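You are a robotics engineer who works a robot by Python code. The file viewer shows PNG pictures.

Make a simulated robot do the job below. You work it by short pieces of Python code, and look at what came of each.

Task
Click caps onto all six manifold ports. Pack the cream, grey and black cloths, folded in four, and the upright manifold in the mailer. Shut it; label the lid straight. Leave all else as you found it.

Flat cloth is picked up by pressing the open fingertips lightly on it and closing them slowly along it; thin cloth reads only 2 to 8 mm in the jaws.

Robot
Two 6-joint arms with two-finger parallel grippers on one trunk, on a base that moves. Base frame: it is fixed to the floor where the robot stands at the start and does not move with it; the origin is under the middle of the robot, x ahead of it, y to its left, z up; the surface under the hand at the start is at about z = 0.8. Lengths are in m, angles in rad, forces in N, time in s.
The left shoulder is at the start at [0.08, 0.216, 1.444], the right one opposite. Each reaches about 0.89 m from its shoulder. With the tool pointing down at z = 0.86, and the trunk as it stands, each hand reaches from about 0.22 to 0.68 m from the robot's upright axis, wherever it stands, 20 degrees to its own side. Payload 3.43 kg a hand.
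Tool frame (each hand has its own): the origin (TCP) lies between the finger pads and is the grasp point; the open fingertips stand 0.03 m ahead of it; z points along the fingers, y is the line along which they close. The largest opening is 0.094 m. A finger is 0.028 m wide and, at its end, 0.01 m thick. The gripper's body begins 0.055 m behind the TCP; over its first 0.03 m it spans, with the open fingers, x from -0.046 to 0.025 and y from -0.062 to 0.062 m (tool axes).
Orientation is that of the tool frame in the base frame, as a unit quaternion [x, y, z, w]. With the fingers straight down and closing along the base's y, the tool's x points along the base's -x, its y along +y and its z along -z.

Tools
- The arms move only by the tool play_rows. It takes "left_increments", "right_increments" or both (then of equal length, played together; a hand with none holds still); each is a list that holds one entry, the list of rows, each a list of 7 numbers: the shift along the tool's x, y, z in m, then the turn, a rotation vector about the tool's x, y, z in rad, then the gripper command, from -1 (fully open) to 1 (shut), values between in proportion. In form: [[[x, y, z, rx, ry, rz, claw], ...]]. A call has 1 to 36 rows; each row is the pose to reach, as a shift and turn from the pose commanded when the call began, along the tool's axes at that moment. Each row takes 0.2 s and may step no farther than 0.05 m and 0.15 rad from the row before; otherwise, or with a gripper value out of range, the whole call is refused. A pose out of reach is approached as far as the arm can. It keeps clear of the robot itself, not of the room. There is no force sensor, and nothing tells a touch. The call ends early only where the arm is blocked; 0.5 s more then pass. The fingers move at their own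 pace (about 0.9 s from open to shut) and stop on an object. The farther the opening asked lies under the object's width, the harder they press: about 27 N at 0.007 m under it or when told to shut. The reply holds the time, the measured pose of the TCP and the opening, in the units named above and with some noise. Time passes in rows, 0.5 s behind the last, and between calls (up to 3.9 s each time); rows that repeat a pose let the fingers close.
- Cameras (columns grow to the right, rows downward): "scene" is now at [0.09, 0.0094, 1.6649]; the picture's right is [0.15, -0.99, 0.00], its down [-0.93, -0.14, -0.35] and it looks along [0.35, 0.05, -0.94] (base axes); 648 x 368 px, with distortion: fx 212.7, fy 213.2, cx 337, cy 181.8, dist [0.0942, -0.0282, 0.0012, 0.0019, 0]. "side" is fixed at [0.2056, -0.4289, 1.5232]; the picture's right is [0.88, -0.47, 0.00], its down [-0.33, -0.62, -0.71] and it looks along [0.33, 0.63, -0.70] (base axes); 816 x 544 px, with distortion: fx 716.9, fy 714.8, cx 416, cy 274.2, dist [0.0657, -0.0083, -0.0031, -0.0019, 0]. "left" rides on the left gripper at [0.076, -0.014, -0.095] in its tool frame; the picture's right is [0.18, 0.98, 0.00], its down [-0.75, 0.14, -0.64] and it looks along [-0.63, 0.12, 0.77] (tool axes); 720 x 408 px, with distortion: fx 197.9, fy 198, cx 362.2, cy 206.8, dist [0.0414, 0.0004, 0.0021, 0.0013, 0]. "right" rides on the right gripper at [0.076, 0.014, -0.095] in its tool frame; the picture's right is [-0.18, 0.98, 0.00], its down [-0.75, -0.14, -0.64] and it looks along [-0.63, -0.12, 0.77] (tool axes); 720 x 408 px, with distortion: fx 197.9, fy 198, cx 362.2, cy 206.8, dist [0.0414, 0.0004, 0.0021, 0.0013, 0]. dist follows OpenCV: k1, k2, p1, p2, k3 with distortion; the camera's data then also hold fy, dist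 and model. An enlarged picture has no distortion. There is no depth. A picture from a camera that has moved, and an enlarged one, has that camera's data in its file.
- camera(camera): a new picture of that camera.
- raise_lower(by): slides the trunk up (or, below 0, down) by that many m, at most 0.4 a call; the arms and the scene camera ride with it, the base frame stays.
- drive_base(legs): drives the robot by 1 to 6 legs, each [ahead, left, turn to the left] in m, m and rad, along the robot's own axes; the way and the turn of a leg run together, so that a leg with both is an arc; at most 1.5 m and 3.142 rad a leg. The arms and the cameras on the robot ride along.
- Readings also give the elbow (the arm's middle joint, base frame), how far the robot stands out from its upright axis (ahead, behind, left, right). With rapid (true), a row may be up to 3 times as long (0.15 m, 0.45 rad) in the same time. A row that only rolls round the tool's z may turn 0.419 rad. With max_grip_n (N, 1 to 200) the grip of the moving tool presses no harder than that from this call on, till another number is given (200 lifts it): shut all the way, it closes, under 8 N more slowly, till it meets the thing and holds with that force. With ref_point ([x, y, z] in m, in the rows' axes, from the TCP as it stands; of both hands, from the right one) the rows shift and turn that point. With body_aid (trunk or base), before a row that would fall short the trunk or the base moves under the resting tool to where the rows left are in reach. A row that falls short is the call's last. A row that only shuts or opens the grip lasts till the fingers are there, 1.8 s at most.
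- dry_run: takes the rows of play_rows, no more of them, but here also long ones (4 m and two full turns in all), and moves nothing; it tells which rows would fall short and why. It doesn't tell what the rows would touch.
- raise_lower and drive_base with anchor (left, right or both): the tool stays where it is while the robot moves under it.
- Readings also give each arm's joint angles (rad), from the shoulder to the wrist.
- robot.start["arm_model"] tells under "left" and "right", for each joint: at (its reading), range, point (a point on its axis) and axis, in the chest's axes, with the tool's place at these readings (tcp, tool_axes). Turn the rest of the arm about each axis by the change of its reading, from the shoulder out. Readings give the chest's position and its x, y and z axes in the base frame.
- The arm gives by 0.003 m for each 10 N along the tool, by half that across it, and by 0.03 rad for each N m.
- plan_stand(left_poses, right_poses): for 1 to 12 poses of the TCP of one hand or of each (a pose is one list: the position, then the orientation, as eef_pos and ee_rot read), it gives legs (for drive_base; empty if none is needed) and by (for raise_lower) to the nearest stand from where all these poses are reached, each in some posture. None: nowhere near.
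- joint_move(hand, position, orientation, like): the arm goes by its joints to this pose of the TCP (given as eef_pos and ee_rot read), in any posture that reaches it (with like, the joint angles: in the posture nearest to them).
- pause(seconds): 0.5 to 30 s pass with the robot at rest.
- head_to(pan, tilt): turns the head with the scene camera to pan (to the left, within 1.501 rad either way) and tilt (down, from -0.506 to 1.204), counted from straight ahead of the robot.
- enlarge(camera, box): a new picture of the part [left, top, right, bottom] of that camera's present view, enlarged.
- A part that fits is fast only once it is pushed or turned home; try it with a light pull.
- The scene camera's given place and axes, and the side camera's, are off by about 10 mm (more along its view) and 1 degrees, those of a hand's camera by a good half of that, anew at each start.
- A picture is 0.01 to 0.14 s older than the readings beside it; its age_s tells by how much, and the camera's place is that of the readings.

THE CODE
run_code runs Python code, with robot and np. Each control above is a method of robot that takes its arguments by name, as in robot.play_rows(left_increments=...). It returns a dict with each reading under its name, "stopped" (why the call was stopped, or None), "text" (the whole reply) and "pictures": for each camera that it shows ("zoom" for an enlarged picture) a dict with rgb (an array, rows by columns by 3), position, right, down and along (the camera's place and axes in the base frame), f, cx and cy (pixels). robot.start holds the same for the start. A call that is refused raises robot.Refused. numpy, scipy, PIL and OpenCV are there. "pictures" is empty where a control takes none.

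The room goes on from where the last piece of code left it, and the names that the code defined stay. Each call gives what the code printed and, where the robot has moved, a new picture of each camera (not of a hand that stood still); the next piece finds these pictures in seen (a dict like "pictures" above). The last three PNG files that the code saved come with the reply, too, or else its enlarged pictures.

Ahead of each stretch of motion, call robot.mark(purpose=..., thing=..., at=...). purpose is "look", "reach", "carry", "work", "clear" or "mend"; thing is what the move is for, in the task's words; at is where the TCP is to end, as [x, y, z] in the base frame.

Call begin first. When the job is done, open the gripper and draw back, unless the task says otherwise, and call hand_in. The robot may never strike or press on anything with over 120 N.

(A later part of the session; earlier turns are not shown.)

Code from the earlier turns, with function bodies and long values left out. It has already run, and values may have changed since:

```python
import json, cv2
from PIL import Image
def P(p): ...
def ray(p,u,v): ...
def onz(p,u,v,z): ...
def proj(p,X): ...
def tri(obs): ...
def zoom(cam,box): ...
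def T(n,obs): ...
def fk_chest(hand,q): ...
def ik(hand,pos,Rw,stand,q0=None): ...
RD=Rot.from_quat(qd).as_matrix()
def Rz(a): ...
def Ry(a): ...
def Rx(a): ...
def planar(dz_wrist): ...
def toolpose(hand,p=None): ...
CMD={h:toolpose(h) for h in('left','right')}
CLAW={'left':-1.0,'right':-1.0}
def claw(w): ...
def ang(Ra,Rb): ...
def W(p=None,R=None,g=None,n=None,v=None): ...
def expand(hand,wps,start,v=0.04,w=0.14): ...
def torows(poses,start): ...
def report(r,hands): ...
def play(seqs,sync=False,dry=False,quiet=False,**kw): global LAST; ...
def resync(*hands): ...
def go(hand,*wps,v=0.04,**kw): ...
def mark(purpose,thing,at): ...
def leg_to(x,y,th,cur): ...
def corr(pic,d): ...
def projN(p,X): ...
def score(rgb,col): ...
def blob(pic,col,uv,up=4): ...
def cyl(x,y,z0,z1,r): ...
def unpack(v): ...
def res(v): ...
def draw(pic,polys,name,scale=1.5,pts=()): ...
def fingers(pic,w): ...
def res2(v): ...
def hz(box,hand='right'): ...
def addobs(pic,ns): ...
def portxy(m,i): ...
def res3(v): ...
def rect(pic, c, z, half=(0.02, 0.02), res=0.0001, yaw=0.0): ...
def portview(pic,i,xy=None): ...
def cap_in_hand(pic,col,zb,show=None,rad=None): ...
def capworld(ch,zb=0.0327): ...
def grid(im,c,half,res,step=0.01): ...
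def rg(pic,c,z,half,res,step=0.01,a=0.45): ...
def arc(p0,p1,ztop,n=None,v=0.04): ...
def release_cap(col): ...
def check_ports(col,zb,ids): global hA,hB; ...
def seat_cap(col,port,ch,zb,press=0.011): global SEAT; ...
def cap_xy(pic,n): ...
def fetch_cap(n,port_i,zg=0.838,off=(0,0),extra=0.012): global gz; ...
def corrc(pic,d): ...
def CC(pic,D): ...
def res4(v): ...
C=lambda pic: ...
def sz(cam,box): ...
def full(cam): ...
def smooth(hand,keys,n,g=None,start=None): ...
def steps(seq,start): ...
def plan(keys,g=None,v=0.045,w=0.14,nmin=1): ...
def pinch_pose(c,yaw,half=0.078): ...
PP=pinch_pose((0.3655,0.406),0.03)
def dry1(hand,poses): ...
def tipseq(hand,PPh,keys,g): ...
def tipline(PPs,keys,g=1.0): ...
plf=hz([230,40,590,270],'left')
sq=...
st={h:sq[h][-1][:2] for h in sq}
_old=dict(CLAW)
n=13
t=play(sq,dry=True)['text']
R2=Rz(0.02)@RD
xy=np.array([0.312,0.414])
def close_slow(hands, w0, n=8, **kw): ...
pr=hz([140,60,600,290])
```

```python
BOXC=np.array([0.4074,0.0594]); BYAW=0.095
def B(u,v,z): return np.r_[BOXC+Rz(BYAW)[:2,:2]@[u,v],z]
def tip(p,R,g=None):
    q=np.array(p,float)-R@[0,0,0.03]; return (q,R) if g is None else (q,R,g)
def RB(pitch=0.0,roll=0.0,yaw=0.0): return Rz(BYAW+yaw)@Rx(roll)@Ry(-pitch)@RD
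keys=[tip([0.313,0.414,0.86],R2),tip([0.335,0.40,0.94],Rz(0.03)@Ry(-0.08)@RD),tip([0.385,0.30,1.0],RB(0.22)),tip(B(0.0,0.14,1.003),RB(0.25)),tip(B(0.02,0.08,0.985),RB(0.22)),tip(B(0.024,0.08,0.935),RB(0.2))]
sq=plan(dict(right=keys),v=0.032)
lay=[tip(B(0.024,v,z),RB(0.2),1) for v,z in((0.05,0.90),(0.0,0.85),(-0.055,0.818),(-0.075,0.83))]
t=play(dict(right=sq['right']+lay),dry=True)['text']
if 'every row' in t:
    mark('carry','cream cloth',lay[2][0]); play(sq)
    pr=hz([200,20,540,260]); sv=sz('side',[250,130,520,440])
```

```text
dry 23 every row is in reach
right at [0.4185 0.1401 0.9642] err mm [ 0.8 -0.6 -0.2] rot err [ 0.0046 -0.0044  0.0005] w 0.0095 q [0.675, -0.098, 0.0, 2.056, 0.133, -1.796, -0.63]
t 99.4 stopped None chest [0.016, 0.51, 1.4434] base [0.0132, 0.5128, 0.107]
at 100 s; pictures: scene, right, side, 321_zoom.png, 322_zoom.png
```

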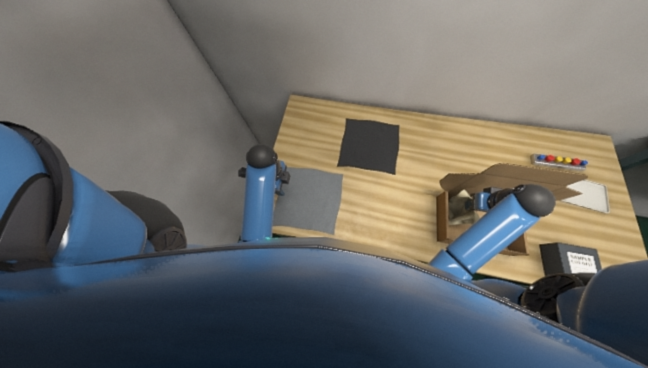

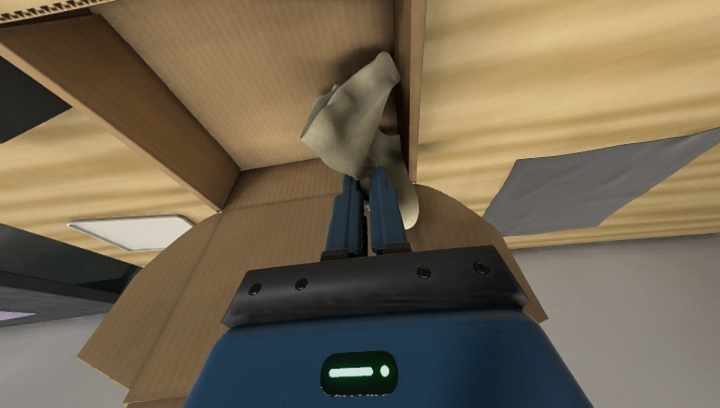

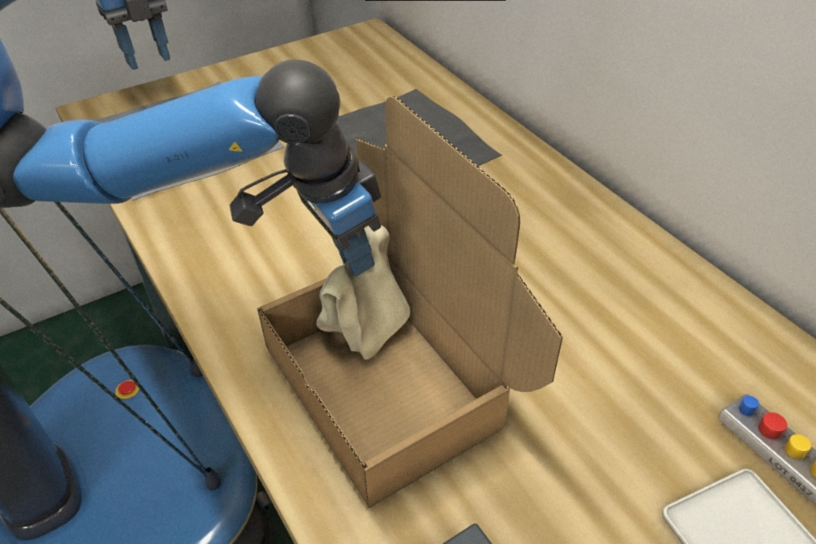

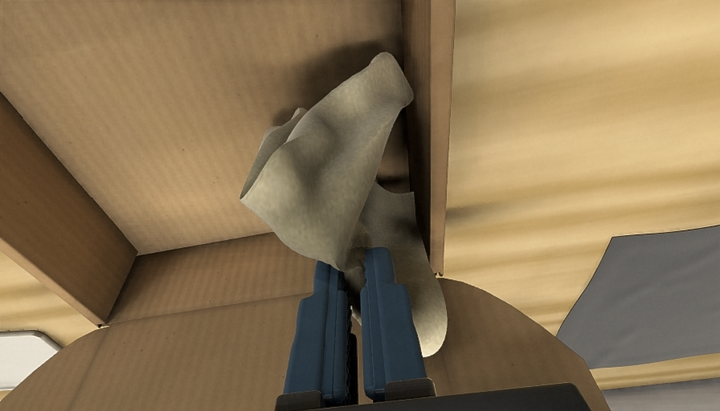

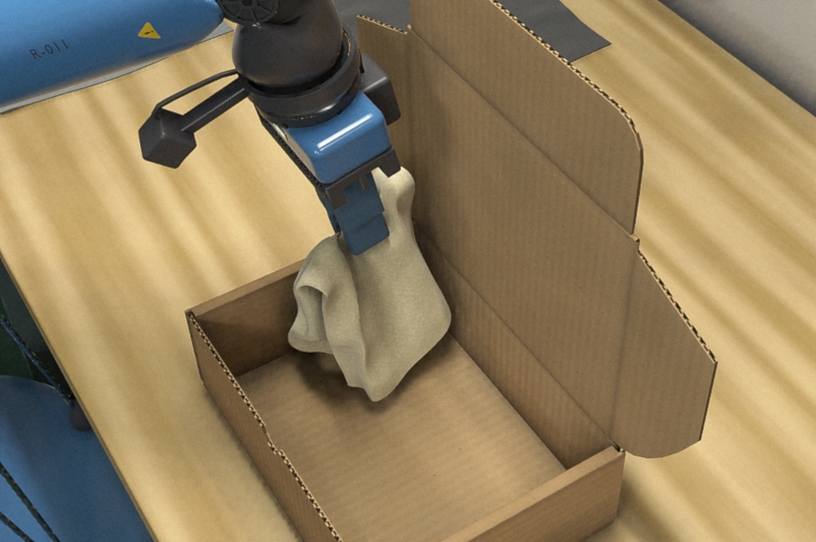

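```python
lay=[tip(B(0.024,v,z),RB(0.2),1) for v,z in((0.07,0.927),(0.052,0.914),(0.032,0.90),(0.012,0.884),(-0.007,0.865),(-0.024,0.846),(-0.039,0.832),(-0.052,0.824),(-0.062,0.821))]
mark('carry','cream cloth',lay[-1][0]); play(dict(right=lay))
pr=hz([250,20,620,260]); sv=sz('side',[250,250,520,480]); c_=sz('scene',[430,175,540,260])
```

```text
right at [ 0.4325 -0.0004  0.8502] err mm [ 1.3  0.2 -0.2] rot err [ 0.0046 -0.0044  0.0001] w 0.0095 q [0.946, 0.164, 0.0, 1.395, 0.169, -1.44, -0.953]
t 102.1 stopped None chest [0.0159, 0.5098, 1.4434] base [0.0132, 0.5128, 0.107]
at 102 s; pictures: scene, right, side, 326_zoom.png, 327_zoom.png, 328_zoom.png
```

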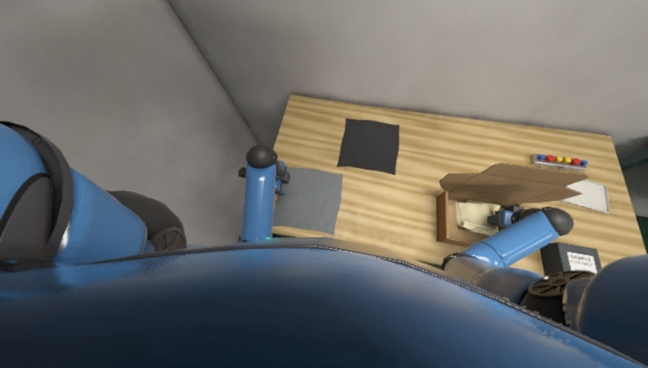

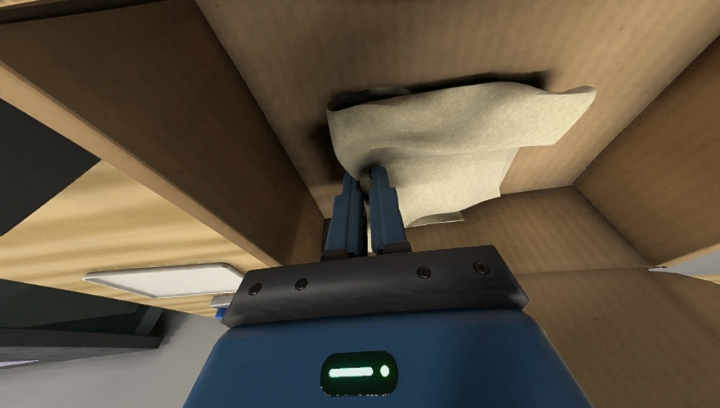

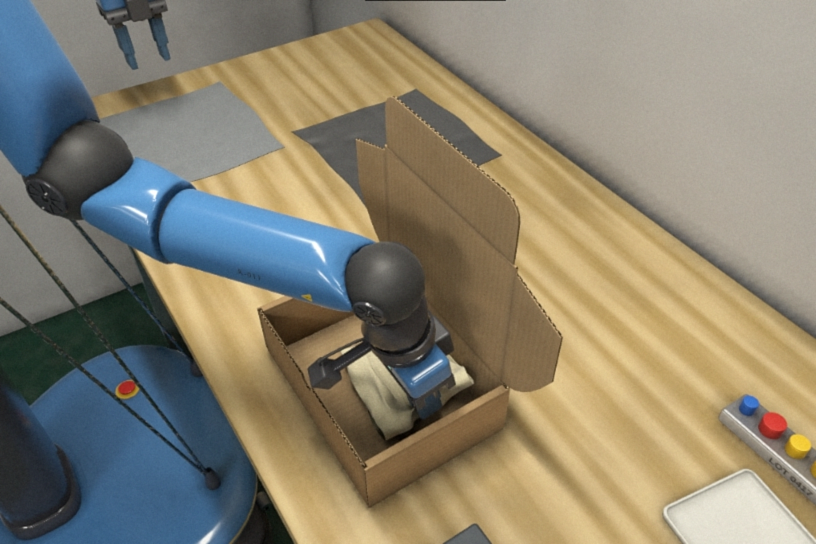

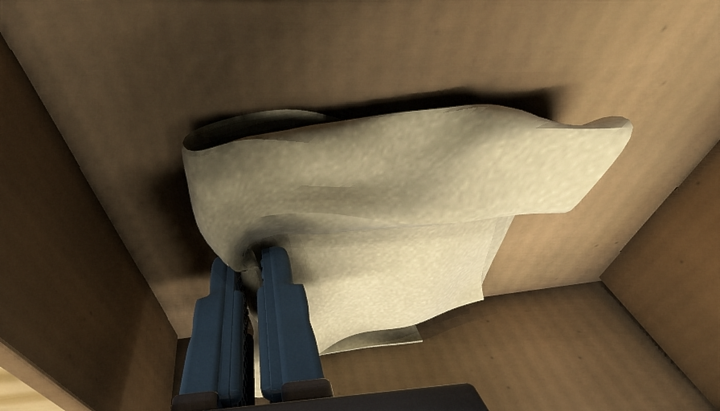

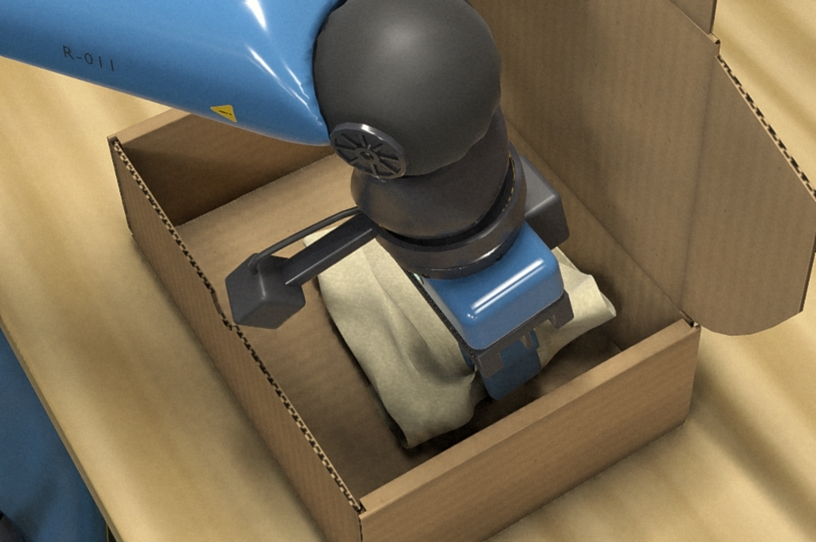

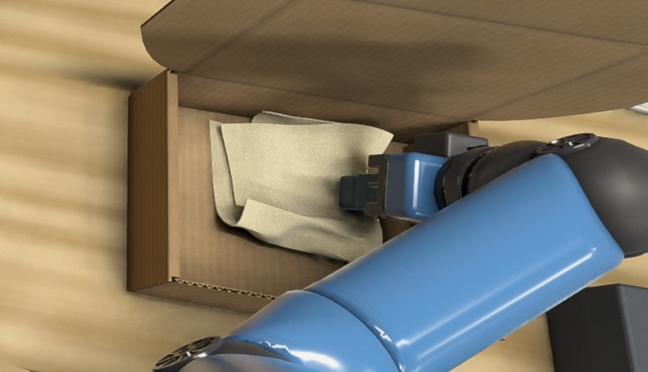

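```python
def boxmap(pic,z=0.812,res=0.0004,half=(0.11,0.145)):
    im=rect(C(pic),BOXC,z,half,res,BYAW); g=im.copy()
    for u in np.arange(-0.1,0.101,0.02):
        i=int(round((half[0]-u)/res)); cv2.line(g,(0,i),(g.shape[1],i),(0,200,200),1); cv2.putText(g,'%.2f'%u,(2,i-2),0,0.4,(255,255,0),1)
    for v in np.arange(-0.14,0.141,0.02):
        j=int(round((half[1]-v)/res)); cv2.line(g,(j,0),(j,g.shape[0]),(0,200,200),1); cv2.putText(g,'%.2f'%v,(j+2,12),0,0.4,(255,255,0),1)
    return cv2.addWeighted(g,0.35,im,0.65,0)
Image.fromarray(np.hstack([boxmap(c_),boxmap(pr)])).save('a.png')
```

```text
at 102 s; pictures: a.png
```

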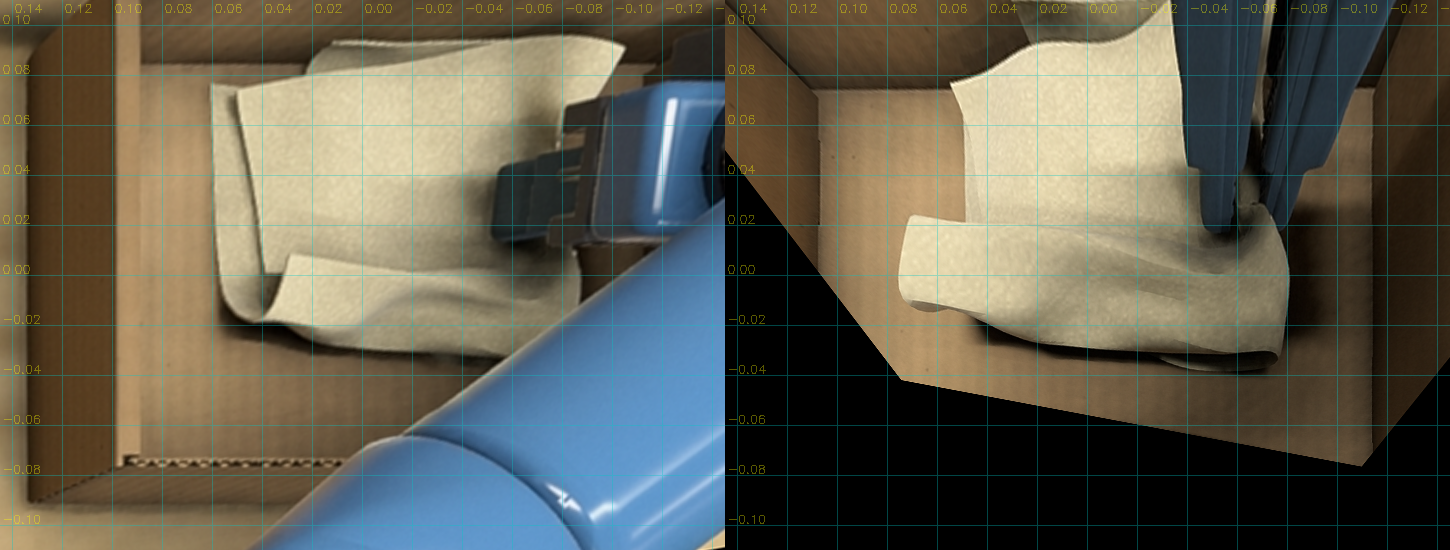

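```python
mark('carry','cream cloth',tip(B(0.021,-0.077,0.818),RB(0.2))[0])
play(dict(right=[tip(B(0.0225,-0.07,0.819),RB(0.2),1),tip(B(0.021,-0.077,0.817),RB(0.2),1)]),quiet=True)
mark('clear','cream cloth',B(-0.01,0.03,0.96))
sq=[tip(B(0.021,-0.077,0.817),RB(0.2),claw(0.022))]+[tip(B(0.021-du,v,z),RB(0.2),claw(0.022)) for du,v,z in((0,-0.08,0.825),(0.002,-0.081,0.845),(0.008,-0.075,0.88),(0.018,-0.05,0.912),(0.026,-0.015,0.928),(0.03,0.02,0.932))]
play(dict(right=sq))
pr=hz([180,10,560,250]); sv=sz('side',[250,250,520,480]); c_=sz('scene',[430,175,540,260])
Image.fromarray(np.hstack([boxmap(c_),boxmap(pr)])).save('a.png'); Image.fromarray(sv['rgb']).save('b.png'); Image.fromarray(pr['rgb']).save('c.png')
```

```text
right at [0.3913 0.0774 0.961 ] err mm [ 0.7 -0.5 -0.4] rot err [ 0.0026 -0.0037  0.0057] w 0.0214 q [0.881, -0.049, 0.0, 1.995, 0.164, -1.813, -0.833]
t 105.7 stopped None chest [0.0158, 0.5103, 1.4434] base [0.0131, 0.5129, 0.107]
at 106 s; pictures: scene, right, side, a.png, b.png, c.png
```

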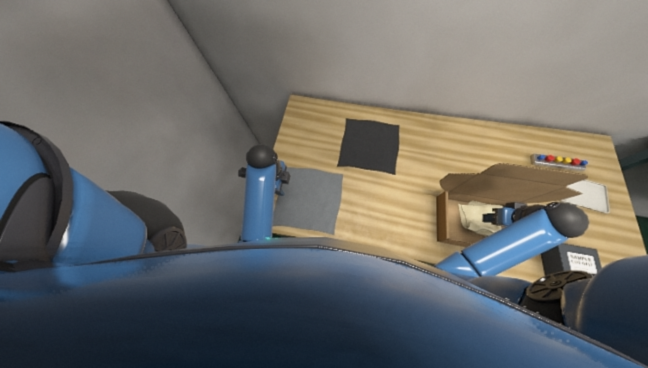

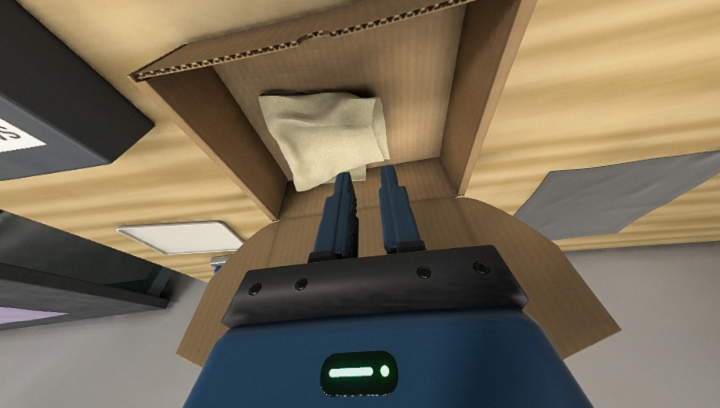

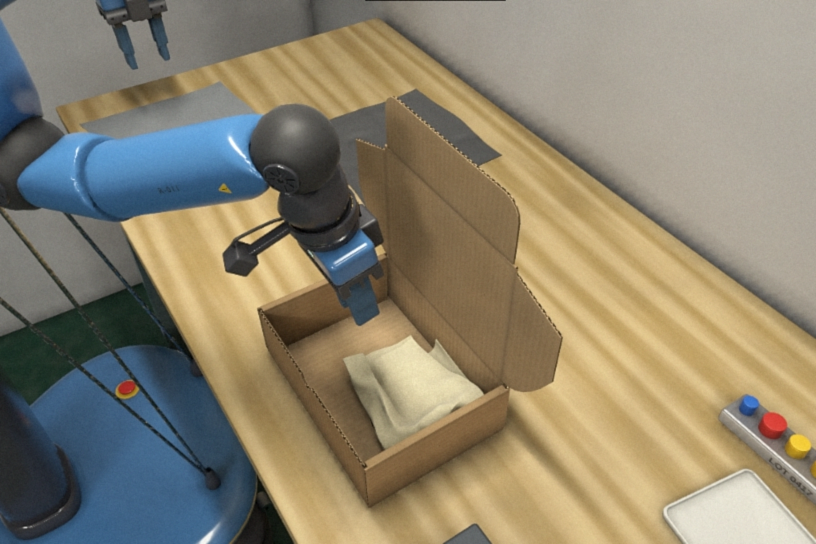

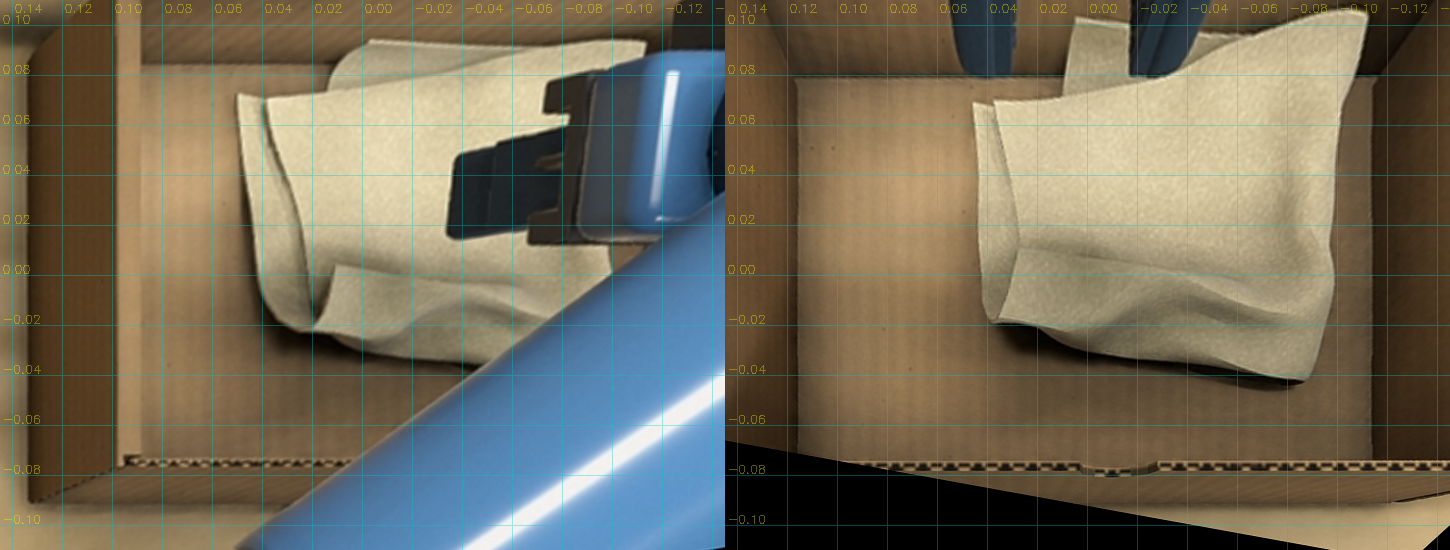

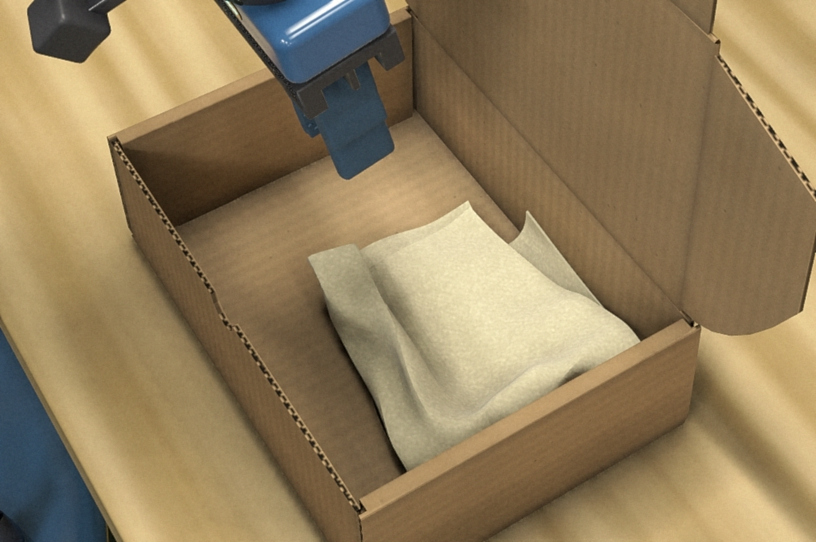

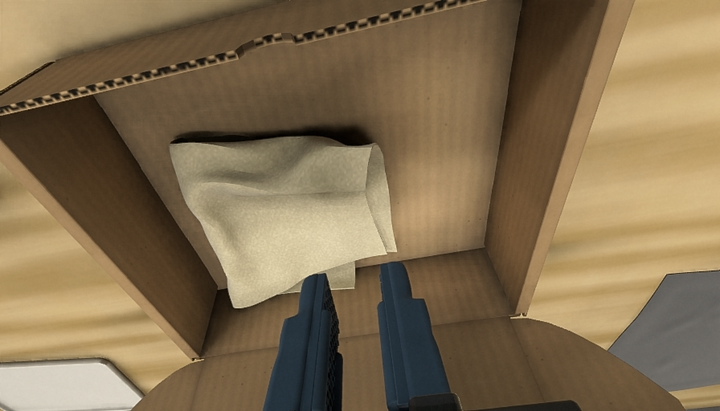

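```python
T('roll tip',[(C(sv),308,257),(C(pr),375,143)]); T('standing corner',[(C(sv),527,211),(C(pr),354,288)]);
resync('left','right')
def pair(c,yaw,z,tilt,half,g):
    pp=pinch_pose(c,yaw,half); out={}
    for h in pp:
        R=Rz(yaw)@Ry(-tilt)@Rz(-yaw)@pp[h][1]; out[h]=tip([*pp[h][0],z],R,g)
    return out
def pairseq(keys,half,g=1.0):
    L=[pair((k[0],k[1]),k[2],k[3],k[4],half,k[5] if len(k)>5 else g) for k in keys]
    return {h:[l[h] for l in L] for h in('left','right')}
HF=0.10; GC=(0.345,0.706); GY=0.125
PG=pinch_pose(GC,GY,HF)
app=plan(dict(right=[([0.39,0.25,0.955],Rz(0.6)@RD),([0.38,0.48,0.92],Rz(1.5)@RD),([*PG['right'][0],0.868],PG['right'][1]),([*PG['right'][0],0.839],)]),g=dict(right=claw(0.04)),v=0.048)
n=len(app['right'])
lsq=smooth('left',[([*PG['left'][0],0.88],PG['left'][1]),([*PG['left'][0],0.839],)],6,claw(0.04))
app['left']=[(CMD['left'][0],CMD['left'][1],CLAW['left'])]*(n-6)+lsq
for h,zc_ in(('left',0.829),('right',0.8297)): app[h]+=[(np.r_[PG[h][0],z],PG[h][1],claw(0.04)) for z in (0.833,zc_)]
lift=[(0.345,0.706,GY,0.813,0),(0.344,0.706,GY,0.838,0),(0.341,0.705,GY,0.868,0),(0.336,0.70,GY,0.898,0),(0.328,0.688,GY,0.922,0),(0.318,0.665,0.12,0.936,0),(0.306,0.633,0.115,0.94,0),(0.295,0.596,0.11,0.94,0),(0.285,0.558,0.105,0.94,0),(0.277,0.525,0.1,0.94,0),(0.272,0.502,0.095,0.938,0),(0.27,0.492,0.095,0.935,0)]
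def layk(x0,y0,yaw,sg,tl):
    ks=[(0.008,0.928,0.05),(0.028,0.915,0.12),(0.052,0.902,0.22),(0.077,0.884,0.35),(0.101,0.863,0.5),(0.123,0.843,0.65),(0.143,0.828,0.8),(0.161,0.819,0.9),(0.175,0.814,1.0),(0.181,0.812,1.0)]
    return [(x0+sg*d*np.cos(yaw),y0+sg*d*np.sin(yaw),yaw,z,-sg*tl*f) for d,z,f in ks]
lay=layk(0.27,0.49,0.095,1,0.35)
A=pairseq(lift+lay,HF)
print([steps(app[h],CMD[h]) for h in app],[steps(A[h],app[h][-1][:2]) for h in app])
play({h:list(app[h]) for h in app},dry=True); play({h:app[h][::2]+A[h] for h in app},dry=True);
```

```text
roll tip [0.3765 0.0944 0.8346] [0.001 0.001]
standing corner [0.4938 0.0745 0.8282] [0. 0.]
[(np.float64(0.047418989680253654), 0.11523317479237591), (np.float64(0.019315264943442056), 0.0028806781547318417)] [(np.float64(0.0394749211007879), 0.05250000000000007), (np.float64(0.03911816206118204), 0.05250000000000007)]
dry 20 every row is in reach
dry 32 every row is in reach
at 106 s; pictures: scene, side
```

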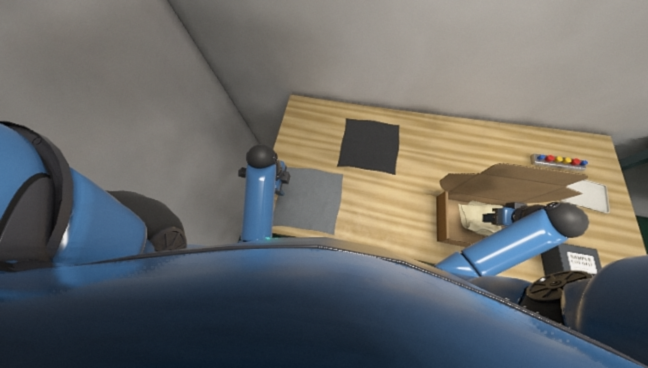

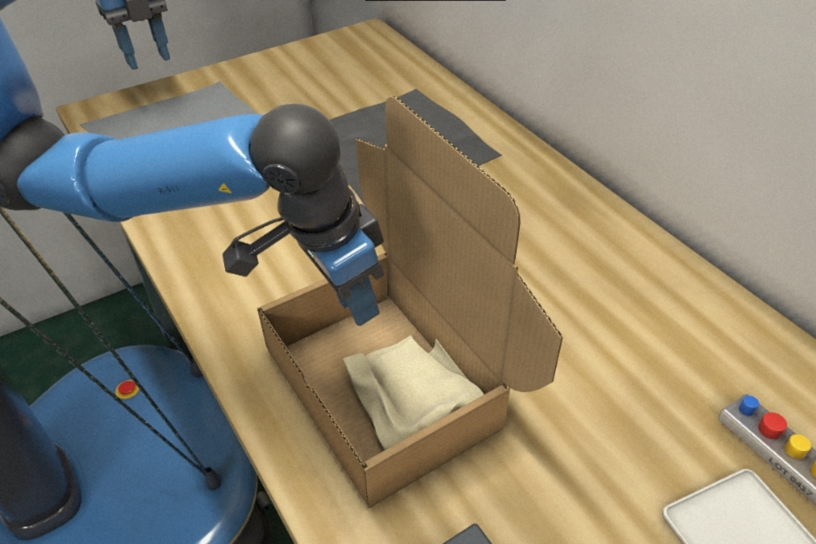

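```python
GC=(0.333,0.705); PG=pinch_pose(GC,GY,HF)
app=plan(dict(right=[([0.372,0.25,0.955],Rz(0.5)@RD),([0.365,0.48,0.92],Rz(1.5)@RD),([*PG['right'][0],0.868],PG['right'][1]),([*PG['right'][0],0.839],)]),g=dict(right=claw(0.04)),v=0.048)
n=len(app['right'])
lsq=smooth('left',[([*PG['left'][0],0.88],PG['left'][1]),([*PG['left'][0],0.839],)],6,claw(0.04))
app['left']=[(CMD['left'][0],CMD['left'][1],CLAW['left'])]*(n-6)+lsq
for h,zc_ in(('left',0.829),('right',0.8297)): app[h]+=[(np.r_[PG[h][0],z],PG[h][1],claw(0.04)) for z in (0.833,zc_)]
if 'every row' in play(dict(app),dry=True)['text']:
    mark('reach','grey cloth',app['right'][-1][0]); play(app)
    mark('work','grey cloth',CMD['right'][0]); close_slow(['left','right'],0.04,n=5)
    pr=hz([180,60,560,260]); plf=hz([180,60,560,260],'left'); c_=sz('scene',[260,140,400,250])
```

```text
dry 21 every row is in reach
right at [0.3472 0.6061 0.832 ] err mm [1.8 0.3 2.3] rot err [ 0.0015  0.0017 -0.0037] w 0.0405 q [-0.819, 0.077, 0.0, 1.456, 0.003, -1.534, -0.773]
left at [0.3207 0.8037 0.831 ] err mm [ 0.2 -0.5  2. ] rot err [-0.0008 -0.0017 -0.0013] w 0.0397 q [0.183, -0.26, 0.0, 1.796, 0.002, -1.536, -1.73]
t 110.2 stopped None chest [0.0145, 0.5094, 1.4437] base [0.0131, 0.5128, 0.107]
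left at [0.3215 0.8035 0.831 ] err mm [ 1.  -0.7  2. ] rot err [0.0006 0.0024 0.0027] w 0.0023 q [0.18, -0.258, 0.0, 1.796, 0.0, -1.541, -1.723]
right at [0.3475 0.6063 0.832 ] err mm [2.  0.5 2.3] rot err [ 0.0037  0.0023 -0.0041] w 0.0023 q [-0.817, 0.077, 0.0, 1.457, 0.003, -1.534, -0.773]
t 113.6 stopped None chest [0.015, 0.5097, 1.4434] base [0.0131, 0.5128, 0.107]
at 114 s; pictures: scene, right, left, side, 349_zoom.png, 350_zoom.png, 351_zoom.png
```

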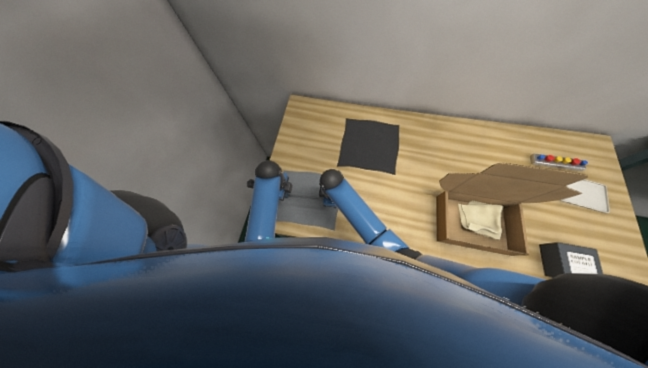

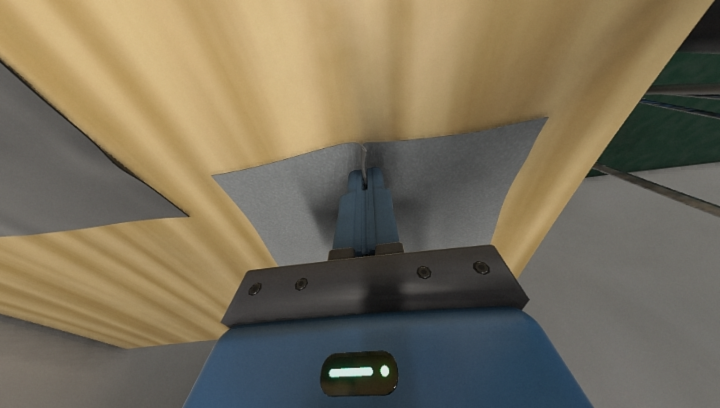

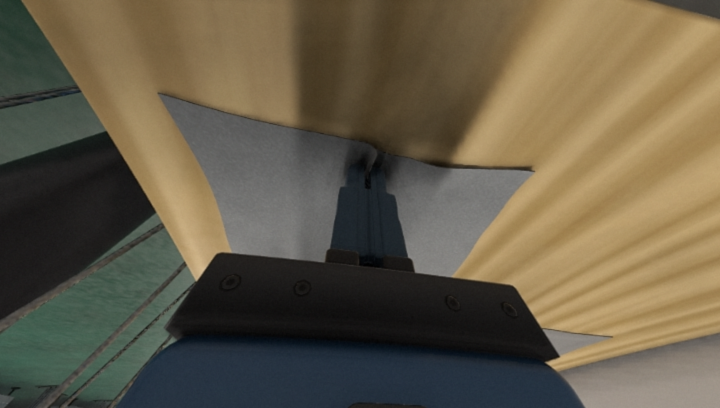

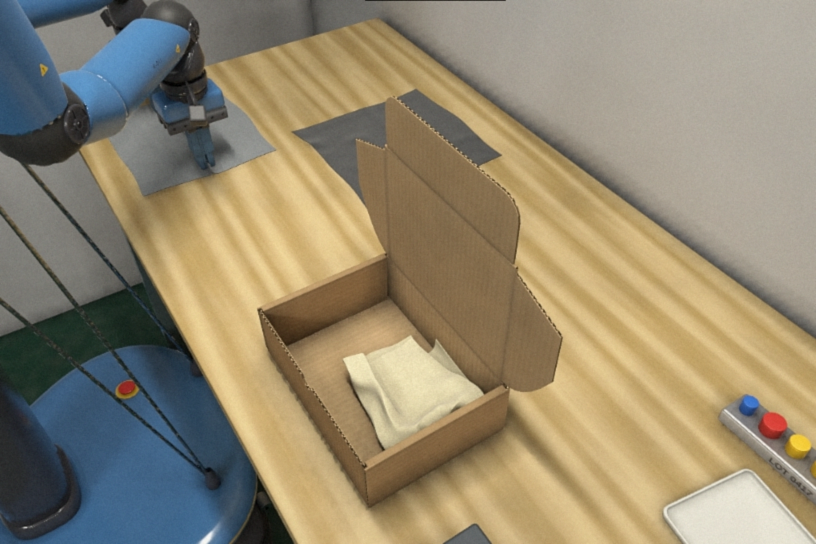

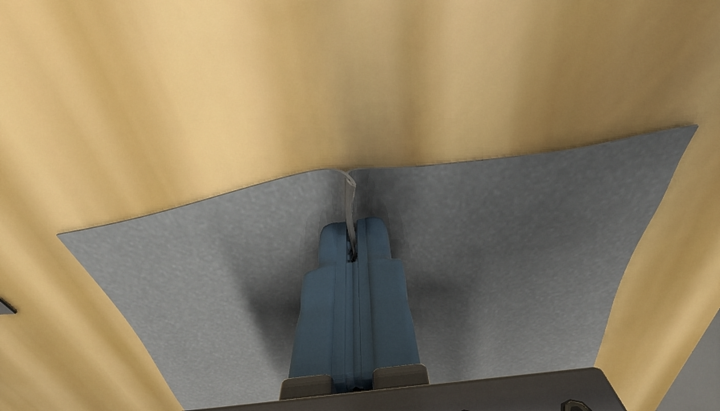

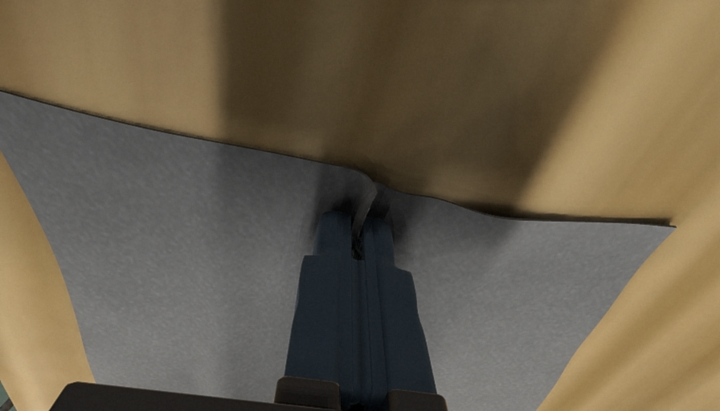

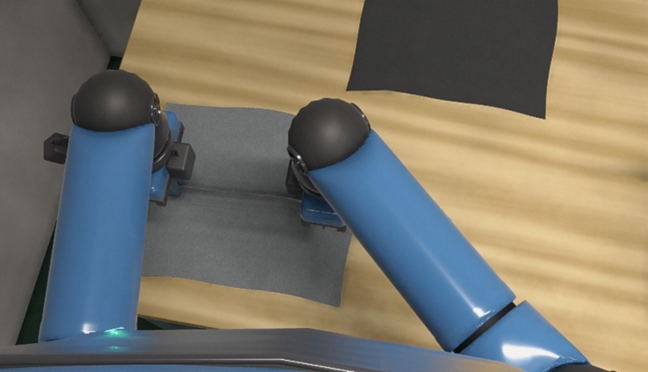

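```python
lift=[(0.333,0.705,GY,0.813,0),(0.332,0.705,GY,0.838,0),(0.33,0.704,GY,0.868,0),(0.326,0.70,GY,0.898,0),(0.32,0.688,GY,0.922,0),(0.312,0.665,0.12,0.936,0),(0.303,0.633,0.115,0.94,0),(0.293,0.596,0.11,0.94,0),(0.284,0.558,0.105,0.94,0),(0.277,0.525,0.1,0.94,0),(0.272,0.502,0.095,0.938,0),(0.27,0.492,0.095,0.936,0),(0.27,0.49,0.095,0.934,0)]
A=pairseq(lift+lay,HF)
mark('work','grey cloth',A['right'][-1][0]); play(A)
pr=hz([220,40,640,270]); plf=hz([100,40,520,270],'left'); sv=sz('side',[130,110,370,290])
```

```text
left at [0.4519 0.6076 0.8394] err mm [ 0.9 -0.1 -0.8] rot err [ 0.0043 -0.0007  0.0006] w 0.0023 q [-0.36, 0.335, 0.0, 1.098, 0.117, -1.761, -1.213]
right at [0.4715 0.4084 0.84  ] err mm [ 1.6 -0.2 -0.1] rot err [-0.0013 -0.001  -0.0023] w 0.0023 q [-0.157, 0.251, 0.0, 1.218, 0.056, -1.813, -1.401]
t 119.1 stopped None chest [0.0164, 0.5102, 1.4434] base [0.0132, 0.5128, 0.107]
at 119 s; pictures: scene, right, left, side, 356_zoom.png, 357_zoom.png, 358_zoom.png
```

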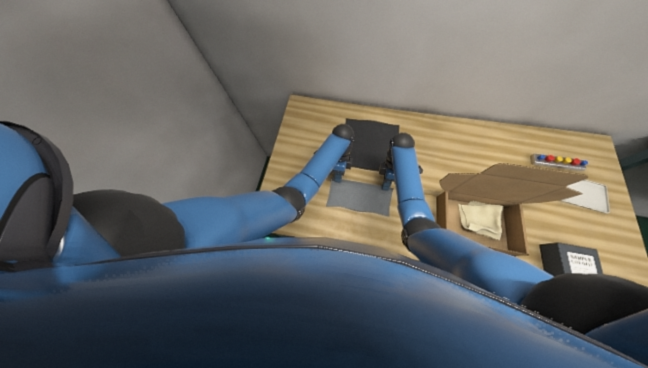

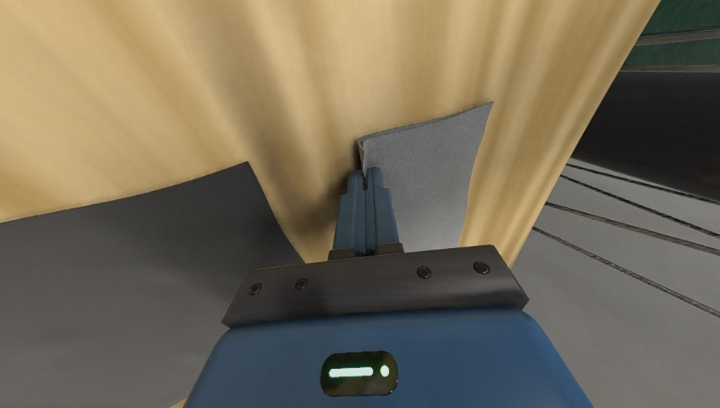

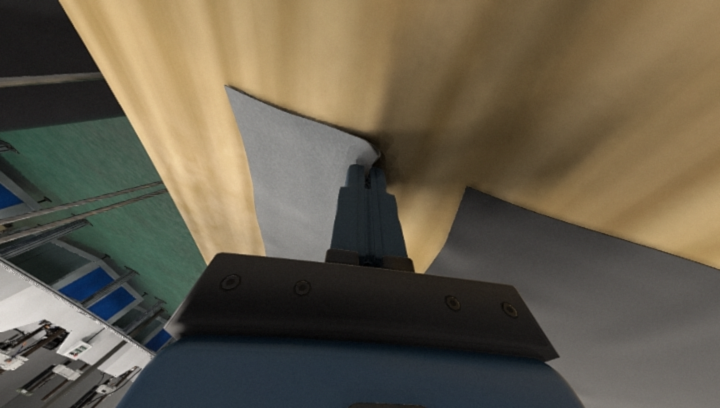

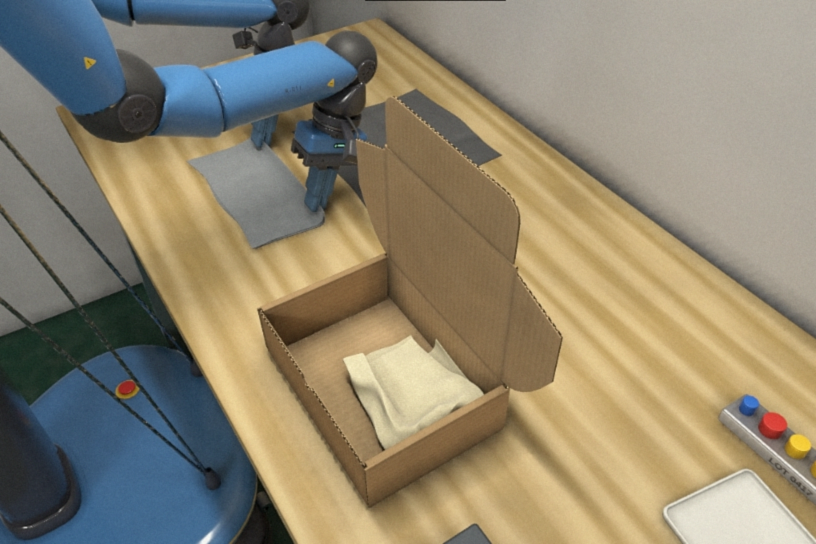

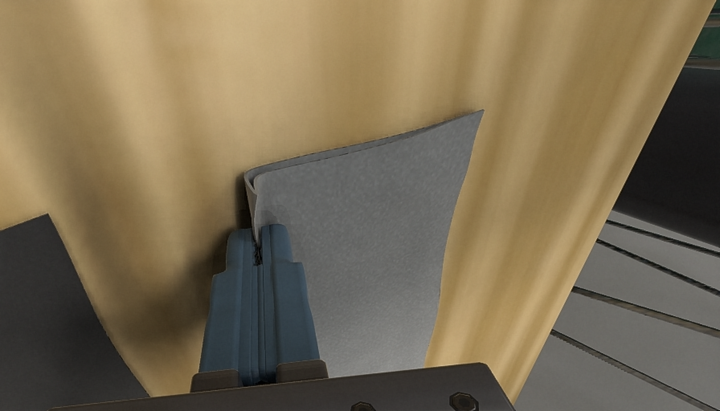

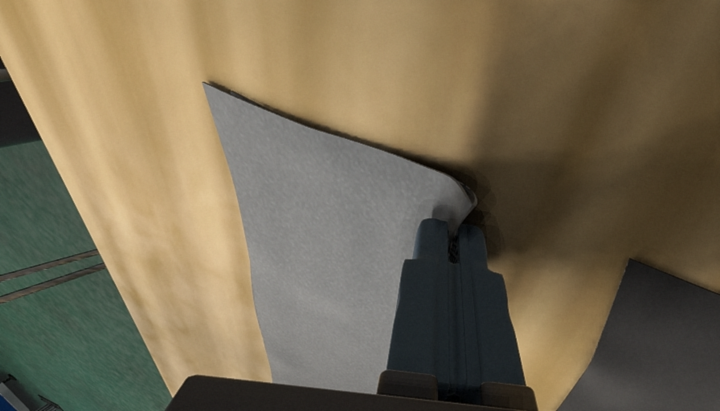

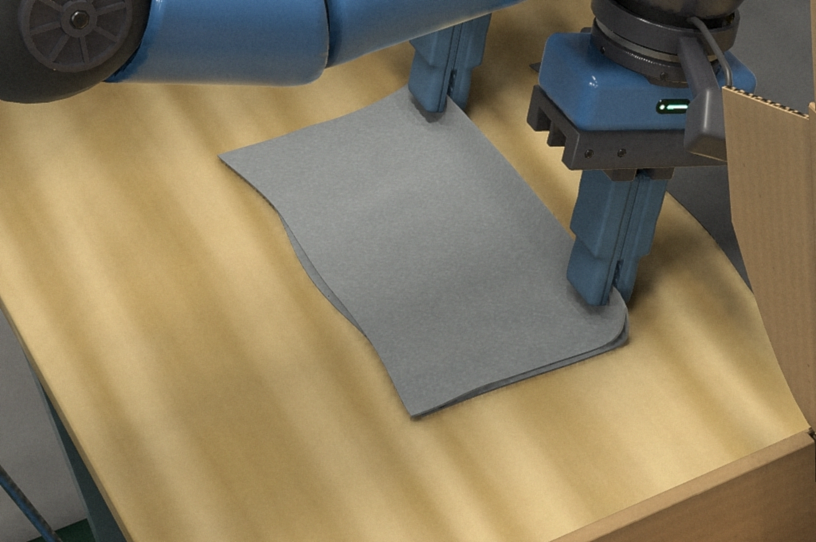

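```python
def release_pair(k,sg,lkeys,rkeys,n=13):
    x,y,yaw,z,tl=k; c,s_=np.cos(yaw),np.sin(yaw)
    ks=[(x,y,yaw,z,tl,claw(0.014)),(x+sg*0.012*c,y+sg*0.012*s_,yaw,z+0.001,tl,claw(0.016)),(x+sg*0.026*c,y+sg*0.026*s_,yaw,z+0.008,tl*0.9,claw(0.018)),(x+sg*0.03*c,y+sg*0.03*s_,yaw,z+0.03,tl*0.7,claw(0.02))]
    sq=pairseq(ks,HF); old=dict(CLAW); CLAW.update(left=claw(0.02),right=claw(0.02))
    sq['left']+=smooth('left',lkeys,n,claw(0.04),sq['left'][-1][:2]); sq['right']+=smooth('right',rkeys,n,claw(0.04),sq['right'][-1][:2]); CLAW.update(old)
    print([steps(sq[h],CMD[h]) for h in sq]); return sq
R2=RB(0)
sq=release_pair(lay[-1],1,[([0.47,0.66,0.905],Rz(0.11-np.pi/2)@RD),([0.46,0.73,0.93],)],[([0.46,0.44,0.895],Rz(1.2)@RD),([0.40,0.505,0.89],R2)],14)
if 'every row' in play(dict(sq),dry=True)['text']:
    mark('clear','grey cloth',sq['right'][-1][0]); play(sq)
    pr=hz([100,0,620,280]); sv=sz('side',[130,110,370,290])
    Image.fromarray(np.hstack([rg(C(pr),(0.40,0.505),0.802,(0.11,0.16),0.0005,0.02,0.25),rg(C(sv),(0.40,0.505),0.802,(0.11,0.16),0.0005,0.02,0.25)])).save('a.png')
    Image.fromarray(pr['rgb']).save('b.png');Image.fromarray(sv['rgb']).save('c.png')
```

```text
[(np.float64(0.022667064503284425), 0.07000000000000008), (np.float64(0.022667064503284425), 0.12637695424090767)]
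dry 18 every row is in reach
left at [0.4613 0.7298 0.9293] err mm [ 1.3 -0.2 -0.7] rot err [0.0035 0.0003 0.0017] w 0.0403 q [-0.108, 0.098, 0.0, 1.742, -0.003, -1.84, -1.452]
right at [0.4011 0.5049 0.8895] err mm [ 1.1 -0.1 -0.5] rot err [-0.0015 -0.0006 -0.0031] w 0.0403 q [-0.517, -0.023, 0.0, 1.752, -0.002, -1.73, 0.525]
t 124.2 stopped None chest [0.0158, 0.5102, 1.4434] base [0.0132, 0.5128, 0.107]
at 124 s; pictures: scene, right, left, side, a.png, b.png, c.png
```

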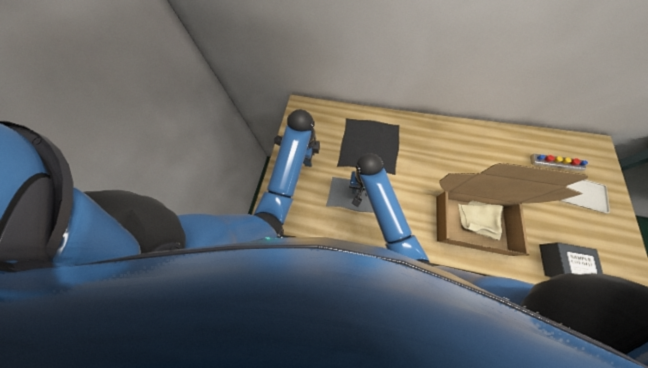

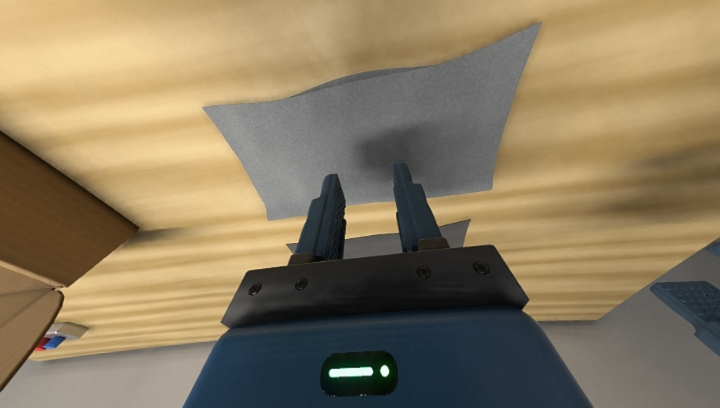

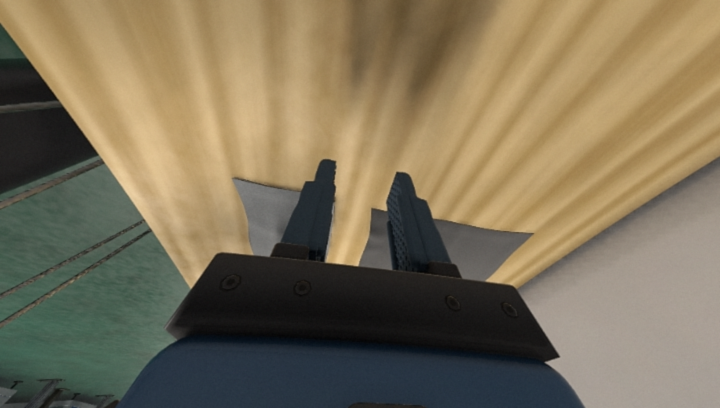

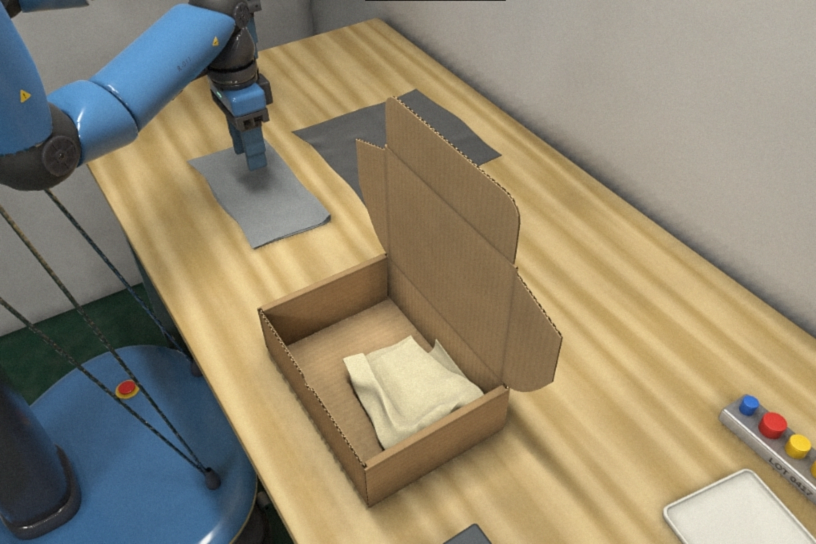

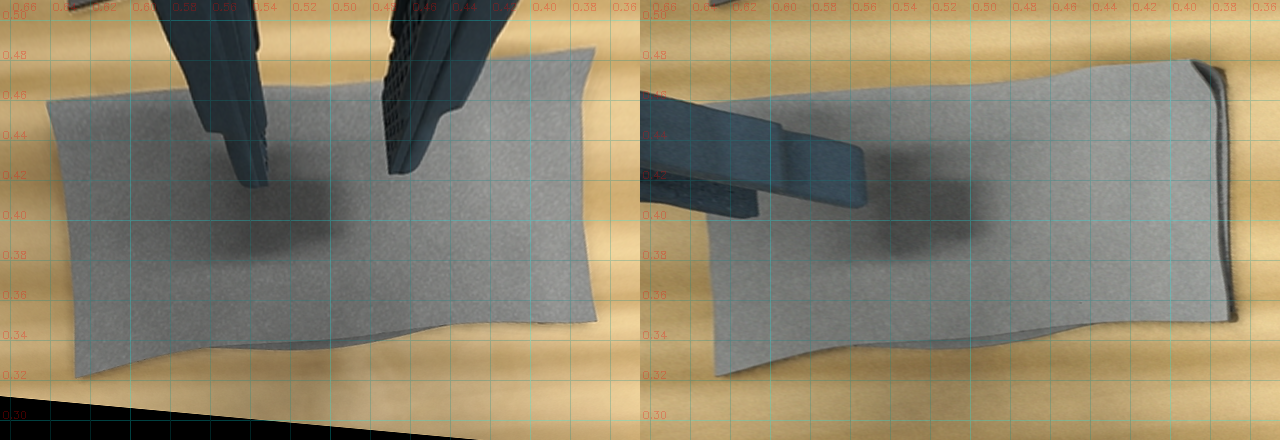

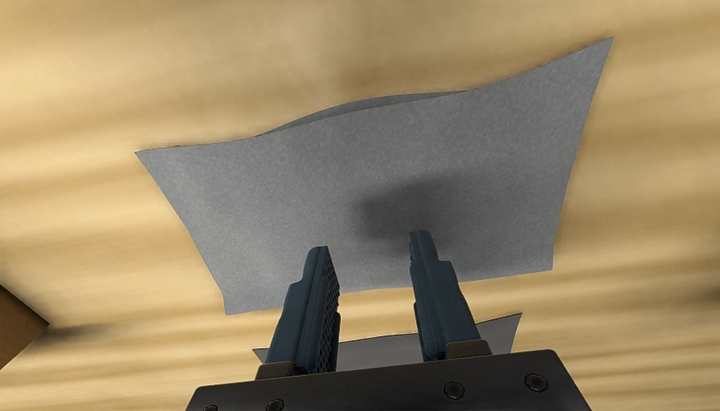

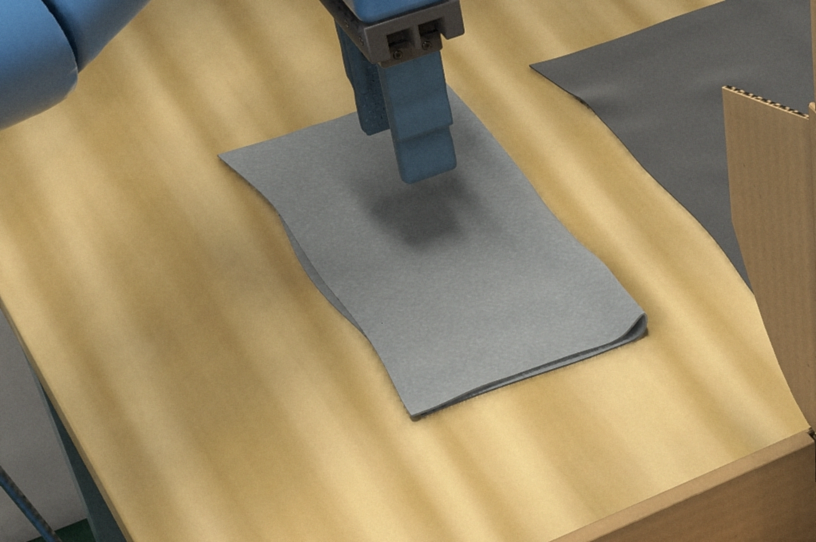

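```python
R2=Rz(0.085)@RD
xy=np.array([0.4015,0.510]); mark('reach','grey cloth',[*xy,0.831])
go('right',W([*xy,0.86],R2,claw(0.04),n=1),W([*xy,0.841],n=1),W([*xy,0.834],n=1),W([*xy,0.831],n=1))
mark('work','grey cloth',CMD['right'][0]); close_slow(['right'],0.04,n=5)
pr=hz([140,60,600,290]); sv=sz('side',[130,110,370,290])
```

```text
right at [0.4031 0.51   0.8326] err mm [1.6 0.  1.6] rot err [-0.0009 -0.0021 -0.0022] w 0.0403 q [-0.525, -0.003, 0.0, 1.552, -0.002, -1.548, 0.543]
t 125.2 stopped None chest [0.0154, 0.51, 1.4435] base [0.0132, 0.5128, 0.107]
right at [0.4034 0.5105 0.8325] err mm [1.9 0.5 1.5] rot err [ 0.0041  0.0009 -0.0041] w 0.0088 q [-0.522, -0.002, 0.0, 1.55, 0.003, -1.546, 0.541]
t 128.3 stopped None chest [0.0149, 0.5104, 1.4434] base [0.0131, 0.5129, 0.107]
at 128 s; pictures: scene, right, side, 371_zoom.png, 372_zoom.png
```

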